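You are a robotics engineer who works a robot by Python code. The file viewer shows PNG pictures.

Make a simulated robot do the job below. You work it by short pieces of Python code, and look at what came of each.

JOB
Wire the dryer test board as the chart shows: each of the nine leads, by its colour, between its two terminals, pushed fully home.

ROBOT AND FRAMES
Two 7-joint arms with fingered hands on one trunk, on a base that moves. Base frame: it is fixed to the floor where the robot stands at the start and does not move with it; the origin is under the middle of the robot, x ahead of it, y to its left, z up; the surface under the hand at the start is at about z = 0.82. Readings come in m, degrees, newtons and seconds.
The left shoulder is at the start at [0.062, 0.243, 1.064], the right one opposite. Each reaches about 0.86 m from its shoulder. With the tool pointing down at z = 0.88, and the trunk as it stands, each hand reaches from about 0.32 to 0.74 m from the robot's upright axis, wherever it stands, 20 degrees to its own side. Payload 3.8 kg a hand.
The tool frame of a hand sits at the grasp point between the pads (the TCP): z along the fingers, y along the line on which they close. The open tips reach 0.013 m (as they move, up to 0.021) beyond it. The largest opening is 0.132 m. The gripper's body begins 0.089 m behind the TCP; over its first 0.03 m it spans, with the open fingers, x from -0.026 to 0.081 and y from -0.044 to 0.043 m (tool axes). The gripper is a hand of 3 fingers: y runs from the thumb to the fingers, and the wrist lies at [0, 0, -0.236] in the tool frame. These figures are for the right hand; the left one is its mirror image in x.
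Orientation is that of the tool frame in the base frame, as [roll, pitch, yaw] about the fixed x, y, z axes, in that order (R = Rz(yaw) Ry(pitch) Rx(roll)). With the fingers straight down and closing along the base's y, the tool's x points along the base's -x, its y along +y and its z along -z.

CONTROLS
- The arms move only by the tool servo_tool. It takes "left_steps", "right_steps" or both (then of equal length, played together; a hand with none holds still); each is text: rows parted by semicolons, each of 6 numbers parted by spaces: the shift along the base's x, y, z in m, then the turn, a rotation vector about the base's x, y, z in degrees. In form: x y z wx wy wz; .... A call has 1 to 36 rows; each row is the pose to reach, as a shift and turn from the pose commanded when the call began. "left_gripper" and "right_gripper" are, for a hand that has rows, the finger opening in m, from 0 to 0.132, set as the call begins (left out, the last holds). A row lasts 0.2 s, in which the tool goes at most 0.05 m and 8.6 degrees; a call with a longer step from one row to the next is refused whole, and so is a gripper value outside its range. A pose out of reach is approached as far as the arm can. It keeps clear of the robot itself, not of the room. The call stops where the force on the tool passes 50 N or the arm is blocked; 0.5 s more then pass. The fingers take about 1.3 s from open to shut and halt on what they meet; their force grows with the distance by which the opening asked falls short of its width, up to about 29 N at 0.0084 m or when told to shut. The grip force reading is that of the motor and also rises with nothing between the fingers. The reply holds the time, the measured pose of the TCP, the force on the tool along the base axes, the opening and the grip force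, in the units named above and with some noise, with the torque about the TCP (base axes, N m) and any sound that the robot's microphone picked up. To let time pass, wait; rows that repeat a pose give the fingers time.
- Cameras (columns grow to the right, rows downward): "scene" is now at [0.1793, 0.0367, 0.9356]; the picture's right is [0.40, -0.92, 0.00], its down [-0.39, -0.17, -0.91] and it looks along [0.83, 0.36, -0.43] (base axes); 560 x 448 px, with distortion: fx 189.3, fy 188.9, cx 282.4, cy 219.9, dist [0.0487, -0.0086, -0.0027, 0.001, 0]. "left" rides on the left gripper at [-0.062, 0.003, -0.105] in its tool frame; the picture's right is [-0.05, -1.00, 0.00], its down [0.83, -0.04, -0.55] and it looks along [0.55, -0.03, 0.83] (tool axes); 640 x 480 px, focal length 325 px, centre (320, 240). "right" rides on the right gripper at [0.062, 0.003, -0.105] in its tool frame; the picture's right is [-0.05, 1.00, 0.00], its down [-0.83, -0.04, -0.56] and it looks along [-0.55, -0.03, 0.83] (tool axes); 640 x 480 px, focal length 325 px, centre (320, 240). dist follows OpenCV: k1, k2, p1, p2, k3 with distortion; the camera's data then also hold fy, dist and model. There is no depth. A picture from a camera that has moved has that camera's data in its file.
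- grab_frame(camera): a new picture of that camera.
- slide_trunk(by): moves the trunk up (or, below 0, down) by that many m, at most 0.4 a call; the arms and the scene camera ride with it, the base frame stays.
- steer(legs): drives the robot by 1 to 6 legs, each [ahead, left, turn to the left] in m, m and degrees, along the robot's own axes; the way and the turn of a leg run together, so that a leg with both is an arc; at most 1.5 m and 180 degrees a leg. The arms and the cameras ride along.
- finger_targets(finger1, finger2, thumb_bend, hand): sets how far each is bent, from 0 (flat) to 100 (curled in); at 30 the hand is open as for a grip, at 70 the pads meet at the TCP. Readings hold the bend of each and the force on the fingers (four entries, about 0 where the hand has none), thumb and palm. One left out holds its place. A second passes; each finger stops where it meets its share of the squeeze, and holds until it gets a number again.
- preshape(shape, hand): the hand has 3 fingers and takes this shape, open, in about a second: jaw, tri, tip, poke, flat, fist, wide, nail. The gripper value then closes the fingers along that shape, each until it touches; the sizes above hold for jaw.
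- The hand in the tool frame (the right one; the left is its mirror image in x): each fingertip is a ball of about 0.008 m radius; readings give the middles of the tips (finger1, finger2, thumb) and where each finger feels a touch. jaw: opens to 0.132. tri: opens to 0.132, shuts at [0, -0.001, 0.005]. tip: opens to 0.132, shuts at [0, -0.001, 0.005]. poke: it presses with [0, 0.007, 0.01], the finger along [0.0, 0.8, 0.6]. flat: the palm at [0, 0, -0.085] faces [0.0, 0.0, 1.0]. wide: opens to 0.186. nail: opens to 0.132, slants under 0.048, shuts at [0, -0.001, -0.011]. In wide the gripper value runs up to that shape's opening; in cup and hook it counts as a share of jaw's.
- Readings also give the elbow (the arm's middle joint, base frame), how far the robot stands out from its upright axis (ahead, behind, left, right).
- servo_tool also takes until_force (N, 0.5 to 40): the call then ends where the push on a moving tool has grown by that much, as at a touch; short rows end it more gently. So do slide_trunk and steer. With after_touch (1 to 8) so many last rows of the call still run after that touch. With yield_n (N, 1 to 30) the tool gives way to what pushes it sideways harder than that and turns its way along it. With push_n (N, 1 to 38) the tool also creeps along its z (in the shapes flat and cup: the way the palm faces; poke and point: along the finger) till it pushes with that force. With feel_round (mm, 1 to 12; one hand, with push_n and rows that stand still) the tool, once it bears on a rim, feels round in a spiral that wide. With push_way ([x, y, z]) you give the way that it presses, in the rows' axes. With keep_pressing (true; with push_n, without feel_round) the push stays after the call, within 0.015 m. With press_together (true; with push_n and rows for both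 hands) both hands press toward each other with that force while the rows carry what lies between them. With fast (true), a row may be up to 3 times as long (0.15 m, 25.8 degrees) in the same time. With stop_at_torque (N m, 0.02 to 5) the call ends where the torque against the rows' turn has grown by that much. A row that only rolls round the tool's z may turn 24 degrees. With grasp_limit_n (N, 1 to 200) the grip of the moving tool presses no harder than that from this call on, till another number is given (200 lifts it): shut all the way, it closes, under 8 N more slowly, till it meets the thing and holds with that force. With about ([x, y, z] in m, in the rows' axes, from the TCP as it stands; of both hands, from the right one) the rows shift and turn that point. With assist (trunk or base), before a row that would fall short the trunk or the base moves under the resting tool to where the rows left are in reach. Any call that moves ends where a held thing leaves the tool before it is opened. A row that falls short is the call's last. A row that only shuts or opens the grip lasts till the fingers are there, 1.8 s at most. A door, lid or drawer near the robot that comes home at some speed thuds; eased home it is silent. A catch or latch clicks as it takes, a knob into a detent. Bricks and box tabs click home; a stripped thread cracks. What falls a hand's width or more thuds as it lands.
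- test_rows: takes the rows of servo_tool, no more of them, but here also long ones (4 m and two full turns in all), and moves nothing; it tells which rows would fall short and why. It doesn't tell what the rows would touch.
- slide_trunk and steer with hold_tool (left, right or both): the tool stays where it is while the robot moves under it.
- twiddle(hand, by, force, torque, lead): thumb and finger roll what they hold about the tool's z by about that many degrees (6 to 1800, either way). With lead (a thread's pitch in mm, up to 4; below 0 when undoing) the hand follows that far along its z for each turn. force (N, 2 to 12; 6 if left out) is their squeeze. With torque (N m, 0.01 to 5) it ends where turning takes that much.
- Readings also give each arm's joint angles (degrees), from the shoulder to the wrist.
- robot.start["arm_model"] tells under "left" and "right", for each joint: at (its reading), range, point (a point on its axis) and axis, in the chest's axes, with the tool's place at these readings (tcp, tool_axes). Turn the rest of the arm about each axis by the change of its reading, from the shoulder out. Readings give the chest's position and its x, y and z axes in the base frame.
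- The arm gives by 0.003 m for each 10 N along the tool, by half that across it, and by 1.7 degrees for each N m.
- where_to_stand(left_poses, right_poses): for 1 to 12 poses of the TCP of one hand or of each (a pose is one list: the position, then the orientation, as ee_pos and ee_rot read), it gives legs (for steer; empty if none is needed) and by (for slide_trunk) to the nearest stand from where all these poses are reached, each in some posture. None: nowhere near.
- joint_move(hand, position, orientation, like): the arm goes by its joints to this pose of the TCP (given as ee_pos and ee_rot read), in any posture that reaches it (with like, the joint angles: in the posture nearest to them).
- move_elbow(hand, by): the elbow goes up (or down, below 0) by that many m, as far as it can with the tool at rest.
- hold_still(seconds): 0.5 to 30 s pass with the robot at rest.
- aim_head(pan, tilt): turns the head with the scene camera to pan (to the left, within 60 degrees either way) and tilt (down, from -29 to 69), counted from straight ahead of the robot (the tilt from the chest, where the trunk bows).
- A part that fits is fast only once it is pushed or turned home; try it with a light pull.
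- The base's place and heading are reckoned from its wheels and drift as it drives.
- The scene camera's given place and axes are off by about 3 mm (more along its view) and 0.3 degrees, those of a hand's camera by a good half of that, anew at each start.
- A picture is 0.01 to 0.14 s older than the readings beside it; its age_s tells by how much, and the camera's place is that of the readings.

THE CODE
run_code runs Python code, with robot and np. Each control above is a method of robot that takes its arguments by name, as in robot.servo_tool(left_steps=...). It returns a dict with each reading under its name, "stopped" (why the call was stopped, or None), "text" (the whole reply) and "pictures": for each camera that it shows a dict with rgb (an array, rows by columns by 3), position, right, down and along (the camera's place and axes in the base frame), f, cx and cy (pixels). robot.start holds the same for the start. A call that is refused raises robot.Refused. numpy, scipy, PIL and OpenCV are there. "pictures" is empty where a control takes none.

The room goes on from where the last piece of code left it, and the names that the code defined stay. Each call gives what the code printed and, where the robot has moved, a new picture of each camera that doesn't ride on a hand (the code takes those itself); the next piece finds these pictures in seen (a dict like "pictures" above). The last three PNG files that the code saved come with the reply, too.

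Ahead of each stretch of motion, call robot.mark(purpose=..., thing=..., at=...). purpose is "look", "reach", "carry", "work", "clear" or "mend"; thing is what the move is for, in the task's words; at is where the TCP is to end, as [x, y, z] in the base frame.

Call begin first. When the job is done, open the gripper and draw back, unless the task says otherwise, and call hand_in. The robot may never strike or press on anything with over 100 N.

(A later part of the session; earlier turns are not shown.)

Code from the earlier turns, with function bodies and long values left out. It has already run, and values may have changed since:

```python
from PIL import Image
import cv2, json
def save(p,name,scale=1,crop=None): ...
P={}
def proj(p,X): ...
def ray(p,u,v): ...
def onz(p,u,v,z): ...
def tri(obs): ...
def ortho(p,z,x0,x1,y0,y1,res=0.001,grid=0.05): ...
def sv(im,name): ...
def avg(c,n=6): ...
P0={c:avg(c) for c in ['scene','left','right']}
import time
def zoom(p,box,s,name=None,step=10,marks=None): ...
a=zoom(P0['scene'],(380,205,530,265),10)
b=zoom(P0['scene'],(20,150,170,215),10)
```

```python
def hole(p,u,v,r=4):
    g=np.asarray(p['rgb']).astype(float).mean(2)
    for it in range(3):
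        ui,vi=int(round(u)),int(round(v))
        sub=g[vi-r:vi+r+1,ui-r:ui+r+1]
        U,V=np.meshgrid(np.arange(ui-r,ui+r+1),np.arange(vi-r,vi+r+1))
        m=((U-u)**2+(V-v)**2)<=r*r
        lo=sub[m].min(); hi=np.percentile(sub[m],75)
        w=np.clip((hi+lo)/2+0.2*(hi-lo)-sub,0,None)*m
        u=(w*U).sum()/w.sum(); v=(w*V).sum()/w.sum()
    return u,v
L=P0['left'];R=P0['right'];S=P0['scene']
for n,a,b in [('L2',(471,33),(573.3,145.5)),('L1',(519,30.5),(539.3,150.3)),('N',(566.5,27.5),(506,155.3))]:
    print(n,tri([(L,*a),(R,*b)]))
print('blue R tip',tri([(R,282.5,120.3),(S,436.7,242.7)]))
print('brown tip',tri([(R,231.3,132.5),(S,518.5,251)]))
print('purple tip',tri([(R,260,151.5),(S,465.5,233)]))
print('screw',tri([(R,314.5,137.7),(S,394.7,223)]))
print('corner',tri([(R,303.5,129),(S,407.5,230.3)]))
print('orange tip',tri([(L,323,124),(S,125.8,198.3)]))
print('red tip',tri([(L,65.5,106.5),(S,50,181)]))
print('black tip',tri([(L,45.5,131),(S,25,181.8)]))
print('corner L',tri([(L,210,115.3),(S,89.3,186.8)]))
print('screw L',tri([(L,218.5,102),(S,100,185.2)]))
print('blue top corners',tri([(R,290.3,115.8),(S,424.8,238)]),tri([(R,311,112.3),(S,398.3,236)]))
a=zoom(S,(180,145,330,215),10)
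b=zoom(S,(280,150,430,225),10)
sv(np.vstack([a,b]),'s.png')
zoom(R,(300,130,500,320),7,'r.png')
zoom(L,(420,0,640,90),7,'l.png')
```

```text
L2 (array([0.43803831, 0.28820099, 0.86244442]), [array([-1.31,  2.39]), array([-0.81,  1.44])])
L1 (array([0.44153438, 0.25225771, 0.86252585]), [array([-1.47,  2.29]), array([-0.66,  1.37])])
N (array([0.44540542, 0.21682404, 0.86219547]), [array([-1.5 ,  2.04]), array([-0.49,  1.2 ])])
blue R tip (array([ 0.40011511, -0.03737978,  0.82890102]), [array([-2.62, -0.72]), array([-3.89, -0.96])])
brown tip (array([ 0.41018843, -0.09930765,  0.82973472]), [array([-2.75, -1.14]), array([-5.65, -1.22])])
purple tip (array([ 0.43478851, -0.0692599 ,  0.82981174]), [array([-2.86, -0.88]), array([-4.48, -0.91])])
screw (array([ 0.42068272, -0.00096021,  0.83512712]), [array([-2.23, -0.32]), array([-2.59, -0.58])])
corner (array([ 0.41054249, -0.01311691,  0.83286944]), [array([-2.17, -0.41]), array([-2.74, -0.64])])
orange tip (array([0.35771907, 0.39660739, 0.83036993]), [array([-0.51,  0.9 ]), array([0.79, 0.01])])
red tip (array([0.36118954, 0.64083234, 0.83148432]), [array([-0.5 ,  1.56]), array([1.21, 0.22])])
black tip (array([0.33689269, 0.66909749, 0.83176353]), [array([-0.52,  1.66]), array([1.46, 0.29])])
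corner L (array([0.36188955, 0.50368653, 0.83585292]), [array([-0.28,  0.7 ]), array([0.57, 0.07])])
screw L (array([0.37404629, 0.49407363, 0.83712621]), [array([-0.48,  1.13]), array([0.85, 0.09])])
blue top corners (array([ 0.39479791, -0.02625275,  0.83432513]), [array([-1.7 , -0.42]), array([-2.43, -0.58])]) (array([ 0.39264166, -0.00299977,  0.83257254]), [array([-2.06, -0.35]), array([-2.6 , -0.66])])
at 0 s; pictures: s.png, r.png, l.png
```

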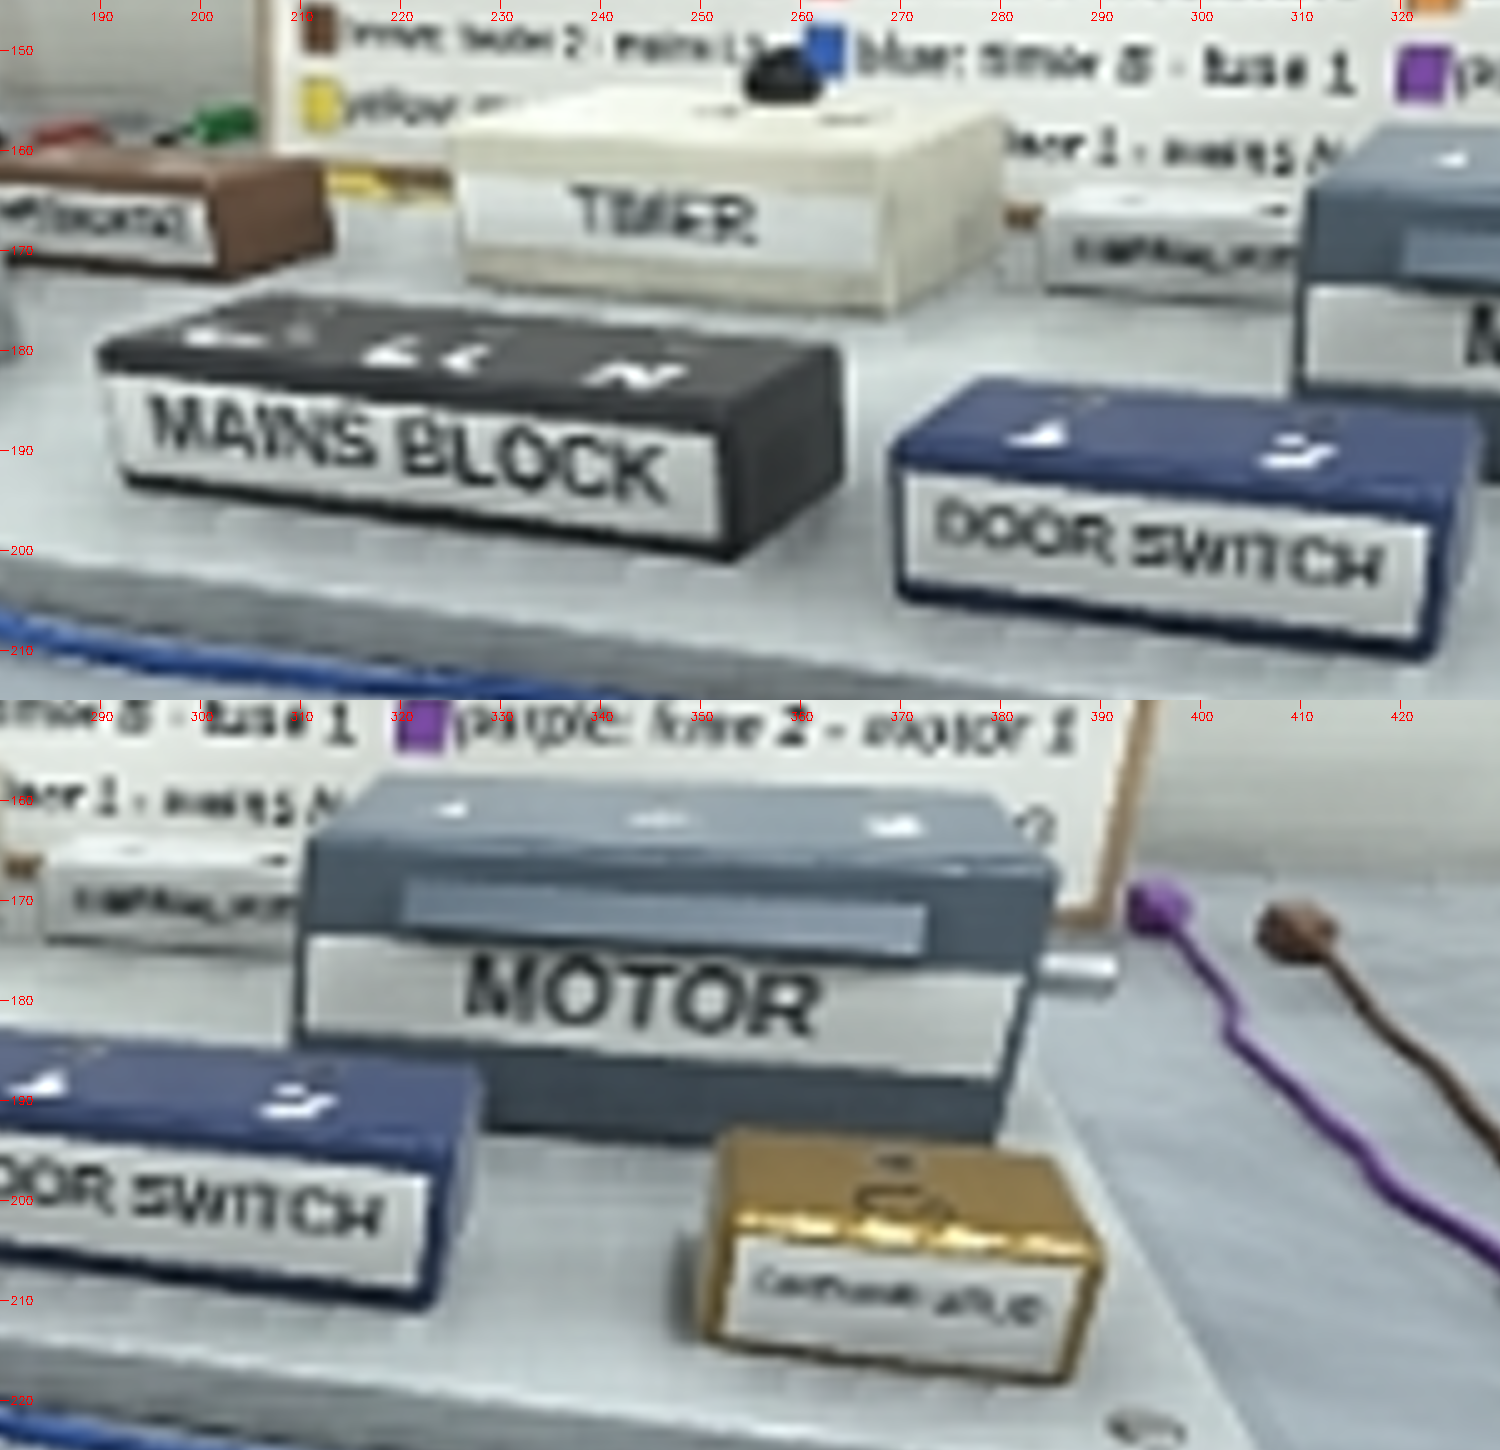

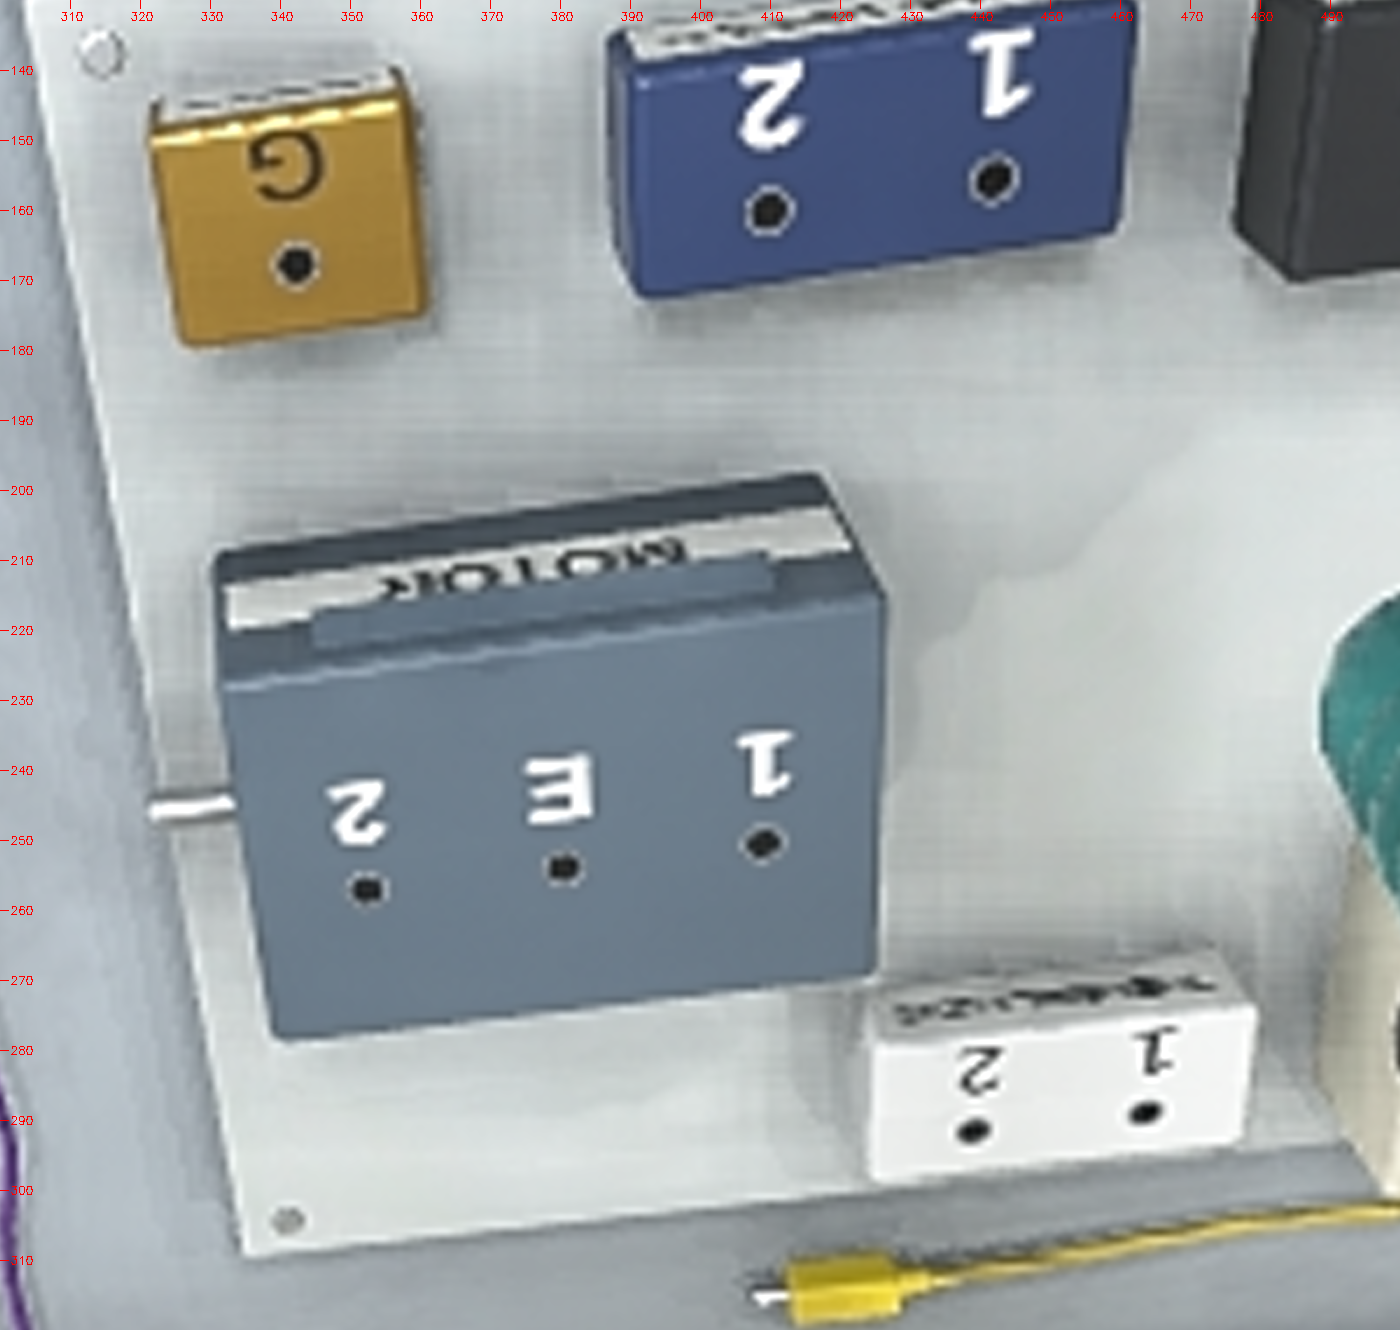

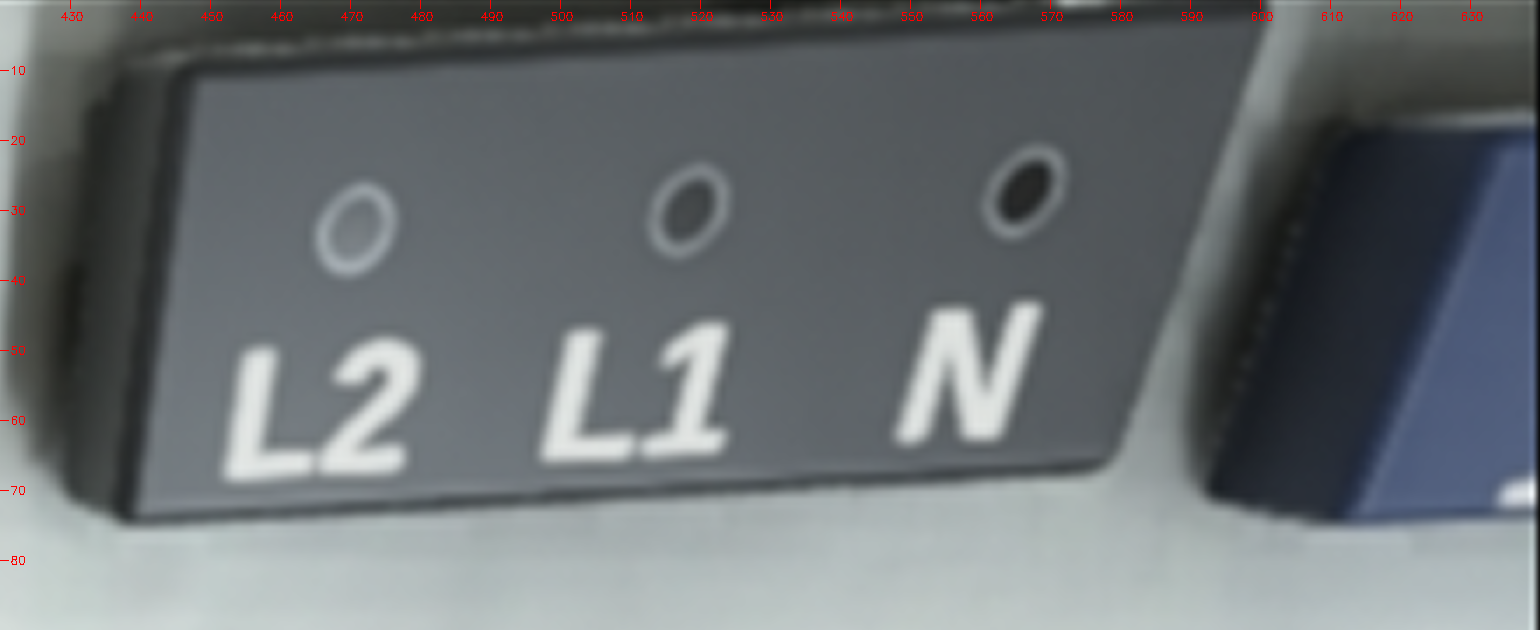

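```python
from scipy.spatial.transform import Rotation as Rot
def s2(u,v): return (u/2.5-0.3,v/2.5-0.3)
for n,uv,z in [('room corner',(455,708),0),('left wall floor',(10,1105),0),('left wall floor2',(200,935),0),('back wall floor',(1390,975),0),('leg FL',(305,983),0),('leg BL',(518,742),0),('leg BR',(1003,890),0),('leg other',(1097,920),0),
               ('table BL',(368,392),0.824),('table BR',(1225,427),0.824),('table FL?',(2,478),0.824),('chart BR',(985,436),0.824)]:
    print(n,onz(S,*s2(*uv),z).round(3))
print('chart BR tri',tri([(R,318,343),(S,391,173.5)]))
print('table BR tri',tri([(R,205.5,389),(S,*s2(1225,427))]))
# chart plane: through BR corner, yaw 5.5
ah=np.array([np.cos(np.radians(5.5)),np.sin(np.radians(5.5)),0]); lf=np.array([-ah[1],ah[0],0])
def onplane(p,u,v,X0,n):
    o,d=ray(p,u,v); return o+d*((X0-o)@n)/(d@n)
X0=np.array([0.795,-0.02,0.83])
for n,uv in [('TL',(510,41)),('BL',(518,410)),('R edge top',(1074,0)),('BR',(982,436))]:
    print(n,onplane(S,*s2(*uv),X0,ah).round(3))
print('R edge in right cam',onplane(R,320,479,X0,ah).round(3),onplane(R,318,343,X0,ah).round(3))
for n,uv,z in [('white near',(58,173.5),0.83),('black near',(40,180),.83),('red near',(64,179),.83),('green far',(202.5,157.5),.83),('red far',(187,158.3),.83),('yellow left',(215,163.3),.83)]:
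    print(n,onz(S,*uv,z).round(3))
print('green near tip',onz(L,93,6,0.83).round(3))
AM=robot.start['arm_model']
def fk(hand,q,full=False):
    m=AM[hand]; Rm=np.eye(3); t=np.zeros(3); pts=[];axs=[]
    for i in range(7):
        a=np.array(m['axis'][i]); a=a/np.linalg.norm(a); p=np.array(m['point'][i])
        pts.append(Rm@p+t); axs.append(Rm@a)
        Ri=Rot.from_rotvec(a*np.radians(q[i]-m['at'][i])).as_matrix()
        t=t+Rm@(p-Ri@p); Rm=Rm@Ri
    T=Rm@np.array(m['tcp'])+t; Rt=Rm@np.array(m['tool_axes']).T
    return (T,Rt,np.array(pts),np.array(axs)) if full else (T,Rt)
st=robot.start
Cp=np.array(st['chest position']); CR=np.array(st['chest axes']).T
for h in ['left','right']:
    T,Rt,pts,axs=fk(h,st[h+'_joint angles'],True)
    print(h,(CR@T+Cp).round(4),Rot.from_matrix(CR@Rt).as_euler('xyz',degrees=True).round(1)); print((pts@CR.T+Cp).round(3))
    T,Rt,pts,axs=fk(h,[0]*7,True); print('zero',pts.round(3),axs.round(2),T.round(3),Rt.round(2))
print([a for a in dir(robot) if not a.startswith('_')])
import os; print(os.cpu_count())
```

```text
room corner [0.816 1.053 0.   ]
left wall floor [0.074 0.981 0.   ]
left wall floor2 [0.278 1.001 0.   ]
back wall floor [ 0.993 -0.764  0.   ]
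leg FL [0.304 0.77  0.   ]
leg BL [0.791 0.813 0.   ]
leg BR [ 0.887 -0.24  -0.   ]
leg other [ 0.899 -0.378  0.   ]
table BL [0.759 0.939 0.824]
table BR [ 0.921 -0.269  0.824]
table FL? [0.3   0.662 0.824]
chart BR [ 0.789 -0.03   0.824]
chart BR tri (array([ 0.80241973, -0.01993938,  0.82314076]), [array([-2.77, -0.27]), array([-2.09, -0.29])])
table BR tri (array([ 0.93891537, -0.26845051,  0.82140271]), [array([-3.79, -0.55]), array([-4.04, -0.21])])
TL [0.744 0.51  1.2  ]
BL [0.737 0.584 0.822]
R edge top [ 0.794 -0.011  1.159]
BR [ 0.796 -0.028  0.823]
R edge in right cam [ 0.794 -0.011  1.043] [ 0.794 -0.014  0.83 ]
white near [0.408 0.739 0.83 ]
black near [0.359 0.682 0.83 ]
red near [0.385 0.654 0.83 ]
green far [0.817 0.68  0.83 ]
red far [0.768 0.714 0.83 ]
yellow left [0.719 0.529 0.83 ]
green near tip [0.442 0.589 0.83 ]
left [0.3787 0.4001 1.0504] [-180.     0.  -179.9]
[[0.059 0.174 1.065]
 [0.062 0.242 1.064]
 [0.076 0.333 1.094]
 [0.136 0.536 1.178]
 [0.221 0.509 1.221]
 [0.379 0.4   1.287]
 [0.379 0.4   1.232]]
zero [[ 0.02   0.174  0.   ]
 [ 0.02   0.243 -0.   ]
 [ 0.02   0.243 -0.097]
 [ 0.05   0.243 -0.322]
 [ 0.02   0.243 -0.418]
 [ 0.02   0.243 -0.62 ]
 [ 0.02   0.243 -0.675]] [[ 0.   -0.96 -0.3 ]
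 [ 1.   -0.    0.  ]
 [-0.    0.    1.  ]
 [-0.   -1.    0.  ]
 [-0.   -0.    1.  ]
 [-0.   -1.   -0.  ]
 [-0.   -0.    1.  ]] [ 0.02   0.243 -0.856] [[ 0.  1.  0.]
 [ 1. -0.  0.]
 [ 0.  0. -1.]]
right [0.3722 0.0096 1.1143] [-180.    0. -180.]
[[ 0.059 -0.174  1.065]
 [ 0.087 -0.233  1.088]
 [ 0.177 -0.248  1.121]
 [ 0.385 -0.255  1.212]
 [ 0.399 -0.171  1.265]
 [ 0.372  0.01   1.351]
 [ 0.372  0.01   1.296]]
zero [[ 0.02  -0.174  0.   ]
 [ 0.02  -0.243 -0.   ]
 [ 0.02  -0.243 -0.097]
 [ 0.049 -0.243 -0.322]
 [ 0.02  -0.243 -0.418]
 [ 0.02  -0.243 -0.62 ]
 [ 0.02  -0.243 -0.675]] [[ 0.   -0.96  0.3 ]
 [-1.    0.   -0.  ]
 [ 0.    0.   -1.  ]
 [ 0.   -1.   -0.  ]
 [ 0.    0.   -1.  ]
 [-0.   -1.    0.  ]
 [ 0.   -0.   -1.  ]] [ 0.02  -0.243 -0.856] [[ 0.  1.  0.]
 [ 1. -0. -0.]
 [-0.  0. -1.]]
['Refused', 'start']
2
at 0 s; pictures: none, as the robot has not moved
```

```python
def unit(v): v=np.asarray(v,float); return v/np.linalg.norm(v)
def rotm(a,ang):
    K=np.array([[0,-a[2],a[1]],[a[2],0,-a[0]],[-a[1],a[0],0]])
    return np.eye(3)+np.sin(ang)[:,None,None]*K+(1-np.cos(ang))[:,None,None]*(K@K)
MD={h:dict(a=np.array([unit(a) for a in AM[h]['axis']]),p=np.array(AM[h]['point']),at=np.array(AM[h]['at']),rg=np.array(AM[h]['range']),tcp=np.array(AM[h]['tcp']),R=np.array(AM[h]['tool_axes']).T) for h in AM}
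def fkv(h,Q):
    m=MD[h]; N=len(Q); Rm=np.tile(np.eye(3),(N,1,1)); t=np.zeros((N,3)); pts=np.zeros((N,7,3)); axs=np.zeros((N,7,3))
    for i in range(7):
        pts[:,i]=Rm@m['p'][i]+t; axs[:,i]=Rm@m['a'][i]
        Ri=rotm(m['a'][i],np.radians(Q[:,i]-m['at'][i]))
        t=t+np.einsum('nij,nj->ni',Rm,m['p'][i]-Ri@m['p'][i]); Rm=Rm@Ri
    return Rm@m['tcp']+t,Rm@m['R'],pts,axs
def ikv(h,T,Rt,Q0,it=40,cen=0.15):
    # T,Rt in chest frame (N,3),(N,3,3)
    m=MD[h]; Q=Q0.copy(); lo,hi=m['rg'].T; mid=(lo+hi)/2; half=(hi-lo)/2
    for k in range(it):
        X,Rx,pts,axs=fkv(h,Q)
        e=np.concatenate([T-X,0.3*Rot.from_matrix(Rt@Rx.transpose(0,2,1)).as_rotvec()],1)
        J=np.concatenate([np.cross(axs,X[:,None]-pts),0.3*axs],2).transpose(0,2,1)
        s=(Q-mid)/half
        W=np.clip(1.02-np.abs(s)**8,0.02,1)
        JW=J*W[:,None,:]
        A=JW@J.transpose(0,2,1)+(2e-3 if k<it*0.6 else 1e-5)*np.eye(6)
        g=-cen*np.sign(s)*np.abs(s)**5*(k<it-5)
        dq=np.einsum('nji,nj->ni',JW,np.linalg.solve(A,(e-np.einsum('nij,nj->ni',J,g))[...,None])[...,0])+g
        dq=np.degrees(dq); dq/=np.maximum(1,np.abs(dq).max(1,keepdims=True)/25)
        Q=np.clip(Q+dq,lo,hi)
    X,Rx,pts,axs=fkv(h,Q)
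    err=np.linalg.norm(T-X,axis=1)+0.3*np.linalg.norm(Rot.from_matrix(Rt@Rx.transpose(0,2,1)).as_rotvec(),axis=1)
    marg=np.minimum(Q-lo,hi-Q).min(1)
    return Q,err,marg,pts
rng=np.random.default_rng(0)
def ikbest(h,poses,Cp,CR,ns=16,ret=False):
    m=MD[h]; lo,hi=m['rg'].T
    T=np.repeat(np.array([CR.T@(p[0]-Cp) for p in poses]),ns,0); Rt=np.repeat(np.array([CR.T@p[1] for p in poses]),ns,0)
    Q0=lo+(hi-lo)*(0.15+0.7*rng.random((len(T),7)))
    Q,err,marg,pts=ikv(h,T,Rt,Q0)
    el=pts[:,3]@CR.T+Cp
    ok=(err<0.002)&(el[:,2]>0.93)
    sc=np.where(ok,marg,-1).reshape(-1,ns); b=sc.argmax(1)
    idx=np.arange(len(poses))*ns+b
    return (sc.max(1),Q[idx],el[idx]) if not ret else (Q,ok,marg,el)
UP=np.array([0,0,1.])
def toolR(h,typ,th,p,u,psi=25):
    th=np.radians(th); psi=np.radians(psi); p=unit(p); u=unit(u)
    z=np.sin(th)*p-np.cos(th)*u; m=-np.cos(th)*p-np.sin(th)*u
    sg=(1 if h=='right' else -1)*(1 if typ=='W' else -1)
    n=sg*np.cross(z,m); e=np.cos(psi)*m+np.sin(psi)*n; y=-np.sin(psi)*m+np.cos(psi)*n
    return np.stack([sg*e,y,z],1)
def hd(a): a=np.radians(a); return np.array([np.cos(a),np.sin(a),0])
TH={'W':35,'P':55}
t0=time.time()
# grasp reach map: plug at (x,y) relative to robot, pin heading
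for typ in 'WP':
  for pin in [185,5,95,275]:
    xs=[0.35,0.45,0.55,0.65,0.75,0.82]; ys=[0.5,0.4,0.3,0.2,0.1,0,-0.1,-0.2,-0.3,-0.4,-0.5]
    poses=[(np.array([x,y,0.835]),toolR('right',typ,TH[typ],hd(pin),UP)) for x in xs for y in ys]
    sc,Q,el=ikbest('right',poses,Cp,CR)
    print('right',typ,'pin',pin,'cols y',ys); print(np.c_[np.array(xs)*100,sc.reshape(len(xs),-1)].round().astype(int)[::-1])
print(time.time()-t0)
```

```text
right W pin 185 cols y [0.5, 0.4, 0.3, 0.2, 0.1, 0, -0.1, -0.2, -0.3, -0.4, -0.5]
[[82 -1 -1 -1 -1 -1 -1 -1 -1 -1 -1 -1]
 [75 -1 -1 -1 -1 -1 -1 -1 -1 -1 -1 -1]
 [65 -1 -1 -1 -1 -1 -1 -1 -1 -1 -1 -1]
 [55 -1 -1 -1 -1 -1 -1  6  9  8  4 -1]
 [45 -1 -1 -1 -1 14 22 21 20 17 19 19]
 [35 -1 -1 -1 20 34 37 28 23 20 23 27]]
right W pin 5 cols y [0.5, 0.4, 0.3, 0.2, 0.1, 0, -0.1, -0.2, -0.3, -0.4, -0.5]
[[82 -1 -1 -1 -1 -1 -1 31 40 37 -1 -1]
 [75 -1 -1 -1 -1 20 50 53 58 63 62 42]
 [65 -1 -1 -1 22 42 44 45 41 43 51 58]
 [55 -1 -1  2 30 41 33 23 18 21 30 44]
 [45 -1 -1 10 29 32 15  3  5  5 14 28]
 [35 -1 -1  7 23 22  3 -1 -1 -1 -1 14]]
right W pin 95 cols y [0.5, 0.4, 0.3, 0.2, 0.1, 0, -0.1, -0.2, -0.3, -0.4, -0.5]
[[82 -1 -1 -1 -1 -1 -1 -1 -1 -1 -1 -1]
 [75 -1 -1 -1 -1 -1 -1 -1 -1 -1 -1 -1]
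 [65 -1 -1 -1 -1 33 49 48 39 31 -1 -1]
 [55 -1 -1 16 45 58 55 50 51 47 33 12]
 [45 -1 -1 33 49 40 31 28 32 40 31 30]
 [35 -1 15 34 36 20 11 10 16 23 39 30]]
right W pin 275 cols y [0.5, 0.4, 0.3, 0.2, 0.1, 0, -0.1, -0.2, -0.3, -0.4, -0.5]
[[82 -1 -1 -1 -1 -1 -1 -1 -1 -1 -1 -1]
 [75 -1 -1 -1 -1 -1 -1 -1 -1 -1 -1 -1]
 [65 -1 -1 -1 -1 -1 -1 19 22 24 28 34]
 [55 -1 -1 -1 -1 -1 16 20 21 22 22 28]
 [45 -1 -1 -1 -1 14 20 22 22 19 19 24]
 [35 -1 -1 -1 -1 19 -1 25 13  3  9 13]]
right P pin 185 cols y [0.5, 0.4, 0.3, 0.2, 0.1, 0, -0.1, -0.2, -0.3, -0.4, -0.5]
[[82 -1 -1 -1 -1 -1 -1 -1 -1 -1 -1 -1]
 [75 -1 -1 -1 -1 -1 -1 -1 -1 -1 -1 -1]
 [65 -1 -1 -1 -1 -1 -1 -1 -1 -1 -1 -1]
 [55 -1 -1 -1 -1 -1 -1 -1 -1 -1 -1 -1]
 [45 -1 -1 -1 -1 -1 -1  3  6  5  5  0]
 [35 -1 -1 -1 -1 13 20 22 16 13 17 17]]
right P pin 5 cols y [0.5, 0.4, 0.3, 0.2, 0.1, 0, -0.1, -0.2, -0.3, -0.4, -0.5]
[[82 -1 -1 -1 -1 -1 37 56 64 62 52 24]
 [75 -1 -1 -1 -1 34 -1 17 55 57 65 62]
 [65 -1 -1 -1 19 26 16  8 30 32 41 54]
 [55 -1 -1  6 27 25 19 14  8 13 22 37]
 [45 -1 -1  6 22 27 10 -1 -1 -1  7 23]
 [35 -1 -1  0 12 -1  2 -1 -1 -1 -1 14]]
right P pin 95 cols y [0.5, 0.4, 0.3, 0.2, 0.1, 0, -0.1, -0.2, -0.3, -0.4, -0.5]
[[82 -1 -1 -1 -1 -1 -1 -1 -1 -1 -1 -1]
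 [75 -1 -1 -1 -1 -1 -1 -1 -1 -1 -1 -1]
 [65 -1 -1 -1 -1 35 42 30 33 -1 -1 -1]
 [55 -1 -1 29 44 28 50 45 38 32 18 -1]
 [45 -1 19 41 49 38 32 33 41 29 30 11]
 [35 -1 24 42 30 18 12 13 21 36 36 21]]
right P pin 275 cols y [0.5, 0.4, 0.3, 0.2, 0.1, 0, -0.1, -0.2, -0.3, -0.4, -0.5]
[[82 -1 -1 -1 -1 -1 -1 -1 -1 -1 -1 -1]
 [75 -1 -1 -1 -1 -1 -1 -1 -1 -1 -1 -1]
 [65 -1 -1 -1 -1 -1 -1 -1 14 18 19 27]
 [55 -1 -1 -1 -1 -1 -1 12 15 16 17 19]
 [45 -1 -1 -1 -1 -1 10 15 16 15 13 14]
 [35 -1 -1 -1 -1  1 14 18 19 11  5 12]]
4.778372764587402
at 0 s; pictures: none, as the robot has not moved
```

```python
robot.mark(purpose='reach',thing='purple lead, near plug',at=[0.46,-0.067,0.835])
r=robot.preshape(shape='tip',hand='right')
print(r['text'])
p=robot.grab_frame(camera='right')['pictures']['right']; save(p,'r.png',1.5)
```

```text
t: 0.9
left_ee_pos: [0.3783, 0.3993, 1.0503]
left_ee_rot: [180.0, -0.1, -179.9]
left_force: [-0.4, -0.2, 0.3]
left_ft_torque: [0.04, -0.01, 0.0]
left_finger_gap: 0.1318
left_gripper_force: 0.1
left_shape: jaw
left_bend: [30.0, 30.0, 30.0]
left_finger forces: [0.0, 0.0, 0.0, 0.0, 0.0, 0.1]
left_fingertips: [[-0.0118, 0.0743, 0.0047], [0.0122, 0.0736, 0.0048], [-0.0001, -0.0752, 0.004]]
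left_joint angles: [8.6, 110.4, 46.6, 106.7, -63.3, 108.8, -55.2]
left_elbow: [0.1361, 0.5363, 1.1783]
right_ee_pos: [0.3721, 0.0098, 1.116]
right_ee_rot: [179.9, 0.0, 179.9]
right_force: [-0.4, 0.3, -1.0]
right_ft_torque: [0.04, 0.01, 0.02]
right_finger_gap: 0.132
right_gripper_force: 0.0
right_shape: tip
right_bend: [30.0, 30.0, 30.0]
right_finger forces: [0.0, 0.1, 0.0, 0.0, 0.0, 0.0]
right_fingertips: [[0.0121, 0.0741, 0.0051], [-0.0122, 0.0739, 0.0051], [0.0001, -0.0753, 0.0038]]
right_joint angles: [133.9, 38.1, -50.9, 96.5, 115.8, -115.2, 8.6]
right_elbow: [0.3865, -0.2533, 1.2123]
trunk travel left (down, up): [-0.375, 0.107]
robot x, y, heading: [0.0011, -0.0011, 0.1]
stands out: [0.466, 0.28, 0.61, 0.319]
chest position: [0.0414, -0.0004, 1.074]
chest axes: [[0.8929, 0.0, -0.4503], [0.0, 1.0, 0.0], [0.4503, 0.0, 0.8929]]
head pan, tilt: [23.5, 25.2]
at 1 s; pictures: scene, r.png
```

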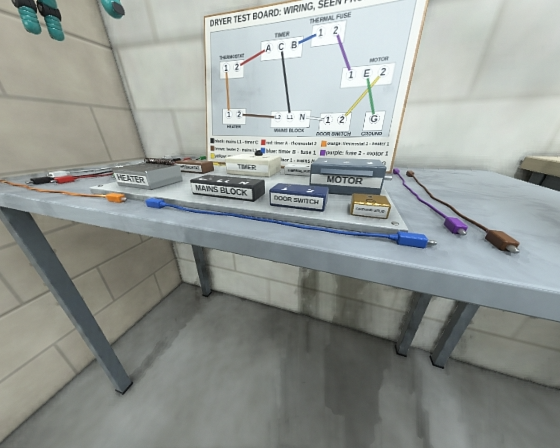

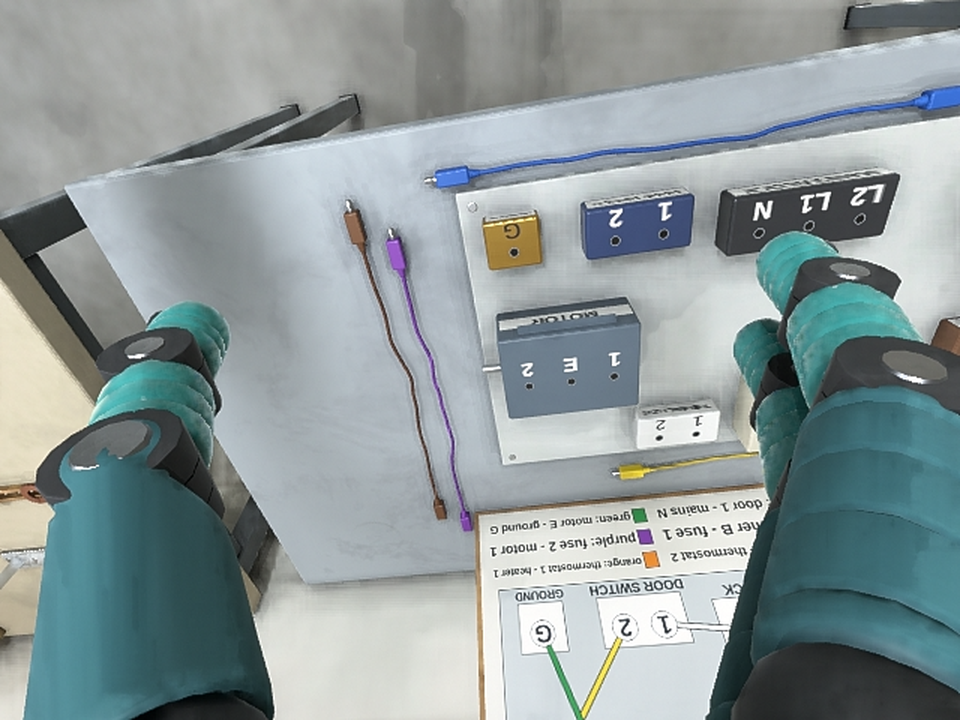

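```python
F0=np.array([0.386,0.245,0])
def B(a,l,z): return F0+a*ah+l*lf+np.array([0,0,z])
def toB(X): d=np.asarray(X)-F0; return np.array([d@ah,d@lf,X[2]])
for n,uv,z in [('G',(342.2,167.8),0.855),('d2',(409.6,160),0.859),('d1',(441.8,155.5),0.859),('m2',(352.3,257),0.884),('mE',(380.3,253.8),0.884),('m1',(409,250.5),0.884),('f2',(439,291.6),0.854),('f1',(463.5,289),0.854),('N',(506,155.3),.862),('yel',(420.5,314),0.831),('boardBR',(334.5,309.3),0.834),('chartBR',(318,343),0.824),('chartB',(500,326),0.824)]:
    X=onz(R,*uv,z); print(n,X.round(4),toB(X).round(4))
for n,uv,z in [('h1',(258,30),0.866),('h2',(306.3,27.3),0.866)]:
    X=onz(L,*uv,z); print(n,X.round(4),toB(X).round(4))
def insR(h,head,th=35,typ='W',psi=25):
    # head: heading (deg) in which the fingers point; plug's top face looks back at the hand
    return toolR(h,typ,th,-UP,-hd(head),psi)
for dz in [0]:
  for head in [-30,0,30,60,90,120]:
    xs=[0.36,0.42,0.48,0.54,0.6,0.66]; ys=[0.3,0.2,0.1,0,-0.1,-0.2,-0.3]
    poses=[(np.array([x,y,0.88]),insR('right',head)) for x in xs for y in ys]
    sc,Q,el=ikbest('right',poses,Cp+[0,0,dz],CR)
    print('right ins head',head,'cols y',ys); print(np.c_[np.array(xs)*100,sc.reshape(len(xs),-1)].round().astype(int)[::-1])
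def pose_list(T,Rt): return list(np.round(T,4))+list(np.round(Rot.from_matrix(Rt).as_euler('xyz',degrees=True),2))
print(robot.where_to_stand(right_poses=[pose_list([0.458,-0.067,0.838],toolR('right','W',35,hd(185),UP))]))
print(robot.where_to_stand(left_poses=[pose_list([0.735,0.165,0.838],toolR('left','W',35,hd(275+15),UP))]))
print(robot.where_to_stand(left_poses=[pose_list([0.70,0.52,0.838],toolR('left','W',35,hd(95-15),UP))]))
```

```text
G [0.4522 0.0327 0.855 ] [ 0.0455 -0.2177  0.855 ]
d2 [0.4452 0.1098 0.859 ] [ 0.0459 -0.1402  0.859 ]
d1 [0.4417 0.1459 0.859 ] [ 0.0459 -0.104   0.859 ]
m2 [0.5617 0.0426 0.884 ] [ 0.1555 -0.2183  0.884 ]
mE [0.5585 0.0783 0.884 ] [ 0.1557 -0.1824  0.884 ]
m1 [0.5552 0.1145 0.884 ] [ 0.1559 -0.1461  0.884 ]
f2 [0.6563 0.1767 0.854 ] [ 0.2625 -0.0939  0.854 ]
f1 [0.6529 0.2127 0.854 ] [ 0.2626 -0.0577  0.854 ]
N [0.4441 0.2172 0.862 ] [ 0.0551 -0.0333  0.862 ]
yel [0.728  0.1634 0.831 ] [ 0.3326 -0.114   0.831 ]
boardBR [0.7061 0.0179 0.834 ] [ 0.2969 -0.2567  0.834 ]
chartBR [ 0.8024 -0.0148  0.824 ] [ 0.3895 -0.2985  0.824 ]
chartB [0.7733 0.3111 0.824 ] [0.3919 0.0287 0.824 ]
h1 [0.4334 0.4495 0.866 ] [0.0668 0.199  0.866 ]
h2 [0.4369 0.4133 0.866 ] [0.0668 0.1626 0.866 ]
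right ins head -30 cols y [0.3, 0.2, 0.1, 0, -0.1, -0.2, -0.3]
[[66 -1 -1 23 32 29 31 36]
 [60 -1 -1 25 25 24 25 22]
 [54 -1  4 23 22 21 15  9]
 [48 -1  7 20 20 17  4  5]
 [42 -1  5 17 19  9 -1 -1]
 [36 -1  3 16 17  3 -1 -1]]
right ins head 0 cols y [0.3, 0.2, 0.1, 0, -0.1, -0.2, -0.3]
[[66 -1 24 33 39 35 30 24]
 [60 -1 27 34 33 22 10 17]
 [54  5 27 31 23 10  5 11]
 [48  6 25 24 14  0  0  1]
 [42  5 21 23  7 -1 -1 -1]
 [36  1 16 19  2 -1 -1 -1]]
right ins head 30 cols y [0.3, 0.2, 0.1, 0, -0.1, -0.2, -0.3]
[[66 21 28 30 28 27 38 44]
 [60 26 32 35 28 22 24 32]
 [54 27 35 12 16 11 12 24]
 [48 26 36 18  5  1  3 10]
 [42 23 29 10 -1 -1 -1  2]
 [36 18 24  4 -1 -1 -1 -1]]
right ins head 60 cols y [0.3, 0.2, 0.1, 0, -0.1, -0.2, -0.3]
[[66 28 48 62 56 55 60 51]
 [60 34 43 47 40 39 45 52]
 [54 26 30 33 26 26 31 42]
 [48 27 21 21 14 14 19 32]
 [42 28 24 10  2  6 11 22]
 [36 29 16  1 -1 -1  1 13]]
right ins head 90 cols y [0.3, 0.2, 0.1, 0, -0.1, -0.2, -0.3]
[[66 -1 10 44 43 39 26 -1]
 [60 22 47 57 52 45 35 21]
 [54 36 54 54 49 45 39 28]
 [48 42 50 39 34 35 41 31]
 [42 44 37 26 20 22 29 34]
 [36 43 26 14  8 10 18 31]]
right ins head 120 cols y [0.3, 0.2, 0.1, 0, -0.1, -0.2, -0.3]
[[66 -1 -1 -1 -1 -1 -1 -1]
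 [60 -1 -1 -1 17 11 -1 -1]
 [54 -1 28 30 27 21 14  9]
 [48 24 42 42 36 31 22 13]
 [42 31 49 48 41 32 24 15]
 [36 37 48 36 29 29 27 18]]
{'stopped': None, 'text': 'legs: [[0.075, 0.0, 0.0]]\nby: 0.0', 'legs': [[0.075, 0.0, 0.0]], 'by': 0.0, 'pictures': {}}
{'stopped': None, 'text': 'legs: [[0.15, 0.0, 0.0]]\nby: 0.0', 'legs': [[0.15, 0.0, 0.0]], 'by': 0.0, 'pictures': {}}
{'stopped': None, 'text': 'legs: [[0.15, 0.0, 0.0]]\nby: 0.0', 'legs': [[0.15, 0.0, 0.0]], 'by': 0.0, 'pictures': {}}
at 1 s; pictures: scene
```

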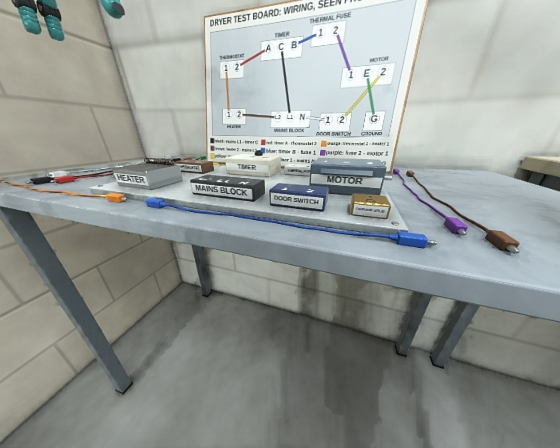

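```python
def rel(a,l,z,D,l0=0): return np.array([a+D,l-l0,z])
tests={
 'right':[('purN',(0.042,-0.317,0.836),toolR('right','W',33,hd(180),UP)),
          ('brnF',(0.37,-0.345,0.836),toolR('right','W',33,hd(0),UP)),
          ('yelR',(0.333,-0.114,0.836),toolR('right','W',33,hd(280),UP)),
          ('bluR',(-0.013,-0.259,0.836),toolR('right','W',33,hd(280),UP)),
          ('bluL',(-0.013,0.092,0.836),toolR('right','W',33,hd(80),UP)),
          ('m1',(0.156,-0.146,0.902),insR('right',60)),('m2',(0.156,-0.218,0.902),insR('right',60)),
          ('G',(0.046,-0.218,0.874),insR('right',75)),('d1',(0.046,-0.104,0.877),insR('right',75)),('d1b',(0.046,-0.104,0.877),insR('right',45)),
          ('f1',(0.263,-0.058,0.873),insR('right',20)),('f2',(0.263,-0.094,0.873),insR('right',90)),('L2',(0.055,0.038,0.88),insR('right',50)),
          ('high',(0.1,-0.06,1.26),insR('right',75)),('mid',(0.1,0.0,0.98),insR('right',75))],
 'left':[('yelR',(0.333,-0.114,0.836),toolR('left','W',33,hd(280),UP)),
         ('yelL',(0.333,0.243,0.836),toolR('left','W',33,hd(80),UP)),
         ('orR',(-0.014,0.176,0.836),toolR('left','W',33,hd(280),UP)),
         ('grN',(0.11,0.335,0.836),toolR('left','W',33,hd(180),UP)),
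         ('whF',(0.43,0.47,0.836),toolR('left','W',33,hd(0),UP)),
         ('f2',(0.263,-0.094,0.873),insR('left',-30)),('tB',(0.24,0.02,0.892),insR('left',-50)),('th1',(0.2,0.216,0.877),insR('left',-75)),
         ('h1',(0.067,0.2,0.885),insR('left',-75)),('N',(0.055,-0.034,0.88),insR('left',-50))]}
for h in tests:
    res=[]
    for D in [0.30,0.34,0.38]:
        poses=[(rel(*t[1],D),t[2]) for t in tests[h]]
        sc,Q,el=ikbest(h,poses,Cp,CR,ns=32)
        ws=[]
        for p_ in poses:
            w=robot.where_to_stand(**{h+'_poses':[pose_list(*p_)]}); ws.append((w['legs'],w['by']))
        res.append((sc,ws))
    for i,t in enumerate(tests[h]):
        print(h,t[0],[(int(sc[i]),ws[i]) for sc,ws in res])
```

```text
right purN [(21, ([], 0.0)), (19, ([], 0.0)), (20, ([], 0.0))]
right brnF [(50, ([], 0.0)), (62, ([], -0.1)), (62, ([[0.075, 0.0, 0.0]], 0.0))]
right yelR [(22, ([[0.075, 0.075, 0.0]], 0.0)), (21, ([[0.15, 0.0, 0.0]], 0.0)), (-1, ([[0.15, 0.075, 0.0]], 0.0))]
right bluR [(-1, ([], 0.1)), (0, ([], -0.1)), (7, ([], 0.0))]
right bluL [(4, ([], 0.0)), (10, ([], 0.0)), (17, ([], 0.0))]
right m1 [(14, ([], 0.0)), (20, ([], 0.0)), (26, ([], 0.0))]
right m2 [(18, ([], 0.0)), (27, ([], 0.0)), (31, ([], 0.0))]
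right G [(9, ([], 0.0)), (15, ([], 0.0)), (22, ([], 0.0))]
right d1 [(0, ([], 0.0)), (10, ([], 0.0)), (13, ([], 0.0))]
right d1b [(-1, ([], 0.1)), (-1, ([], 0.1)), (0, ([], 0.1))]
right f1 [(15, ([], 0.0)), (23, ([], 0.0)), (31, ([], 0.0))]
right f2 [(48, ([], 0.0)), (45, ([], -0.1)), (41, ([[0.075, 0.0, 0.0]], 0.0))]
right L2 [(-1, ([], 0.1)), (-1, ([], 0.1)), (3, ([], 0.0))]
right high [(34, ([], 0.0)), (40, ([], 0.0)), (41, ([], 0.0))]
right mid [(9, ([], 0.0)), (13, ([], 0.0)), (22, ([], 0.0))]
left yelR [(52, ([[0.075, -0.075, 0.0]], 0.0)), (35, ([[0.15, 0.0, 0.0]], 0.0)), (-1, ([[0.15, -0.075, 0.0]], -0.1))]
left yelL [(24, ([[0.075, 0.0, 0.0]], 0.0)), (26, ([[0.15, 0.0, 0.0]], 0.0)), (26, ([[0.15, 0.0, 0.0]], 0.0))]
left orR [(-1, ([], 0.1)), (2, ([], 0.0)), (10, ([], 0.0))]
left grN [(19, ([], 0.0)), (18, ([[0.075, 0.0, 0.0]], 0.0)), (15, ([[0.075, 0.0, 0.0]], 0.0))]
left whF [(58, ([[0.075, 0.075, 0.0]], 0.0)), (38, ([[0.15, 0.0, 0.0]], 0.0)), (-1, ([[0.15, 0.075, 0.0]], 0.0))]
left f2 [(30, ([], 0.0)), (34, ([], 0.0)), (32, ([], 0.0))]
left tB [(19, ([], 0.0)), (28, ([], 0.0)), (37, ([], 0.0))]
left th1 [(36, ([], 0.0)), (44, ([], 0.0)), (49, ([], 0.0))]
left h1 [(10, ([], 0.0)), (16, ([], 0.0)), (23, ([], 0.0))]
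left N [(-1, ([], 0.1)), (-1, ([], 0.1)), (3, ([], 0.0))]
at 1 s; pictures: scene
```

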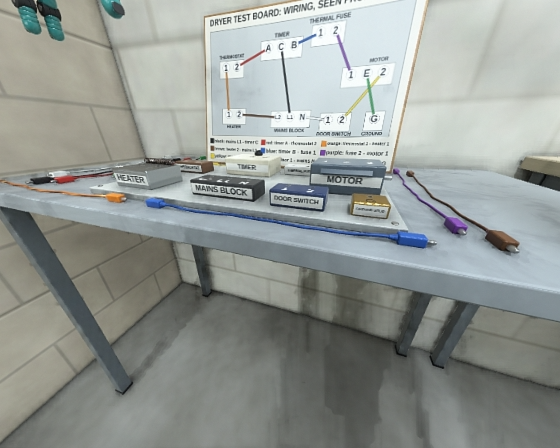

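```python
robot.mark(purpose='reach',thing='dryer test board (stand in front of its middle)',at=[0.417,0.258,1.116])
r=robot.steer(legs=[[0.057,0.211,5.4]])
print(r['text'])
P1={c:avg(c) for c in ['scene','left','right']}
save(P1['scene'],'s.png',2.5)
save(P1['left'],'l.png',2)
save(P1['right'],'r.png',2)
```

```text
t: 3.7
left_ee_pos: [0.3823, 0.6461, 1.0505]
left_ee_rot: [180.0, 0.0, -174.2]
left_force: [-0.7, 1.0, -0.2]
left_ft_torque: [-0.01, 0.0, -0.03]
left_finger_gap: 0.1318
left_gripper_force: 0.1
left_shape: jaw
left_bend: [30.0, 30.0, 30.0]
left_finger forces: [0.0, 0.1, 0.1, 0.1, 0.0, 0.0]
left_fingertips: [[-0.0118, 0.0743, 0.0047], [0.0122, 0.0736, 0.0048], [-0.0001, -0.0752, 0.004]]
left_joint angles: [8.6, 110.4, 46.6, 106.7, -63.3, 108.8, -55.2]
left_elbow: [0.128, 0.758, 1.1793]
right_ee_pos: [0.4141, 0.2567, 1.1144]
right_ee_rot: [-179.9, 0.0, -174.3]
right_force: [-0.3, -1.1, 0.0]
right_ft_torque: [0.01, -0.03, 0.03]
right_finger_gap: 0.132
right_gripper_force: 0.1
right_shape: tip
right_bend: [30.0, 30.0, 30.0]
right_finger forces: [0.0, 0.0, 0.0, 0.1, 0.0, 0.0]
right_fingertips: [[0.0121, 0.0741, 0.0051], [-0.0122, 0.0739, 0.0051], [0.0001, -0.0753, 0.0038]]
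right_joint angles: [133.9, 38.1, -50.9, 96.5, 115.8, -115.2, 8.6]
right_elbow: [0.4498, -0.005, 1.2123]
trunk travel left (down, up): [-0.375, 0.107]
robot x, y, heading: [0.0465, 0.2095, 5.9]
stands out: [0.466, 0.28, 0.61, 0.319]
chest position: [0.0859, 0.2146, 1.075]
chest axes: [[0.8884, 0.0887, -0.4504], [-0.0995, 0.995, -0.0003], [0.4481, 0.0451, 0.8928]]
head pan, tilt: [23.5, 25.2]
at 4 s; pictures: scene, s.png, l.png, r.png
```

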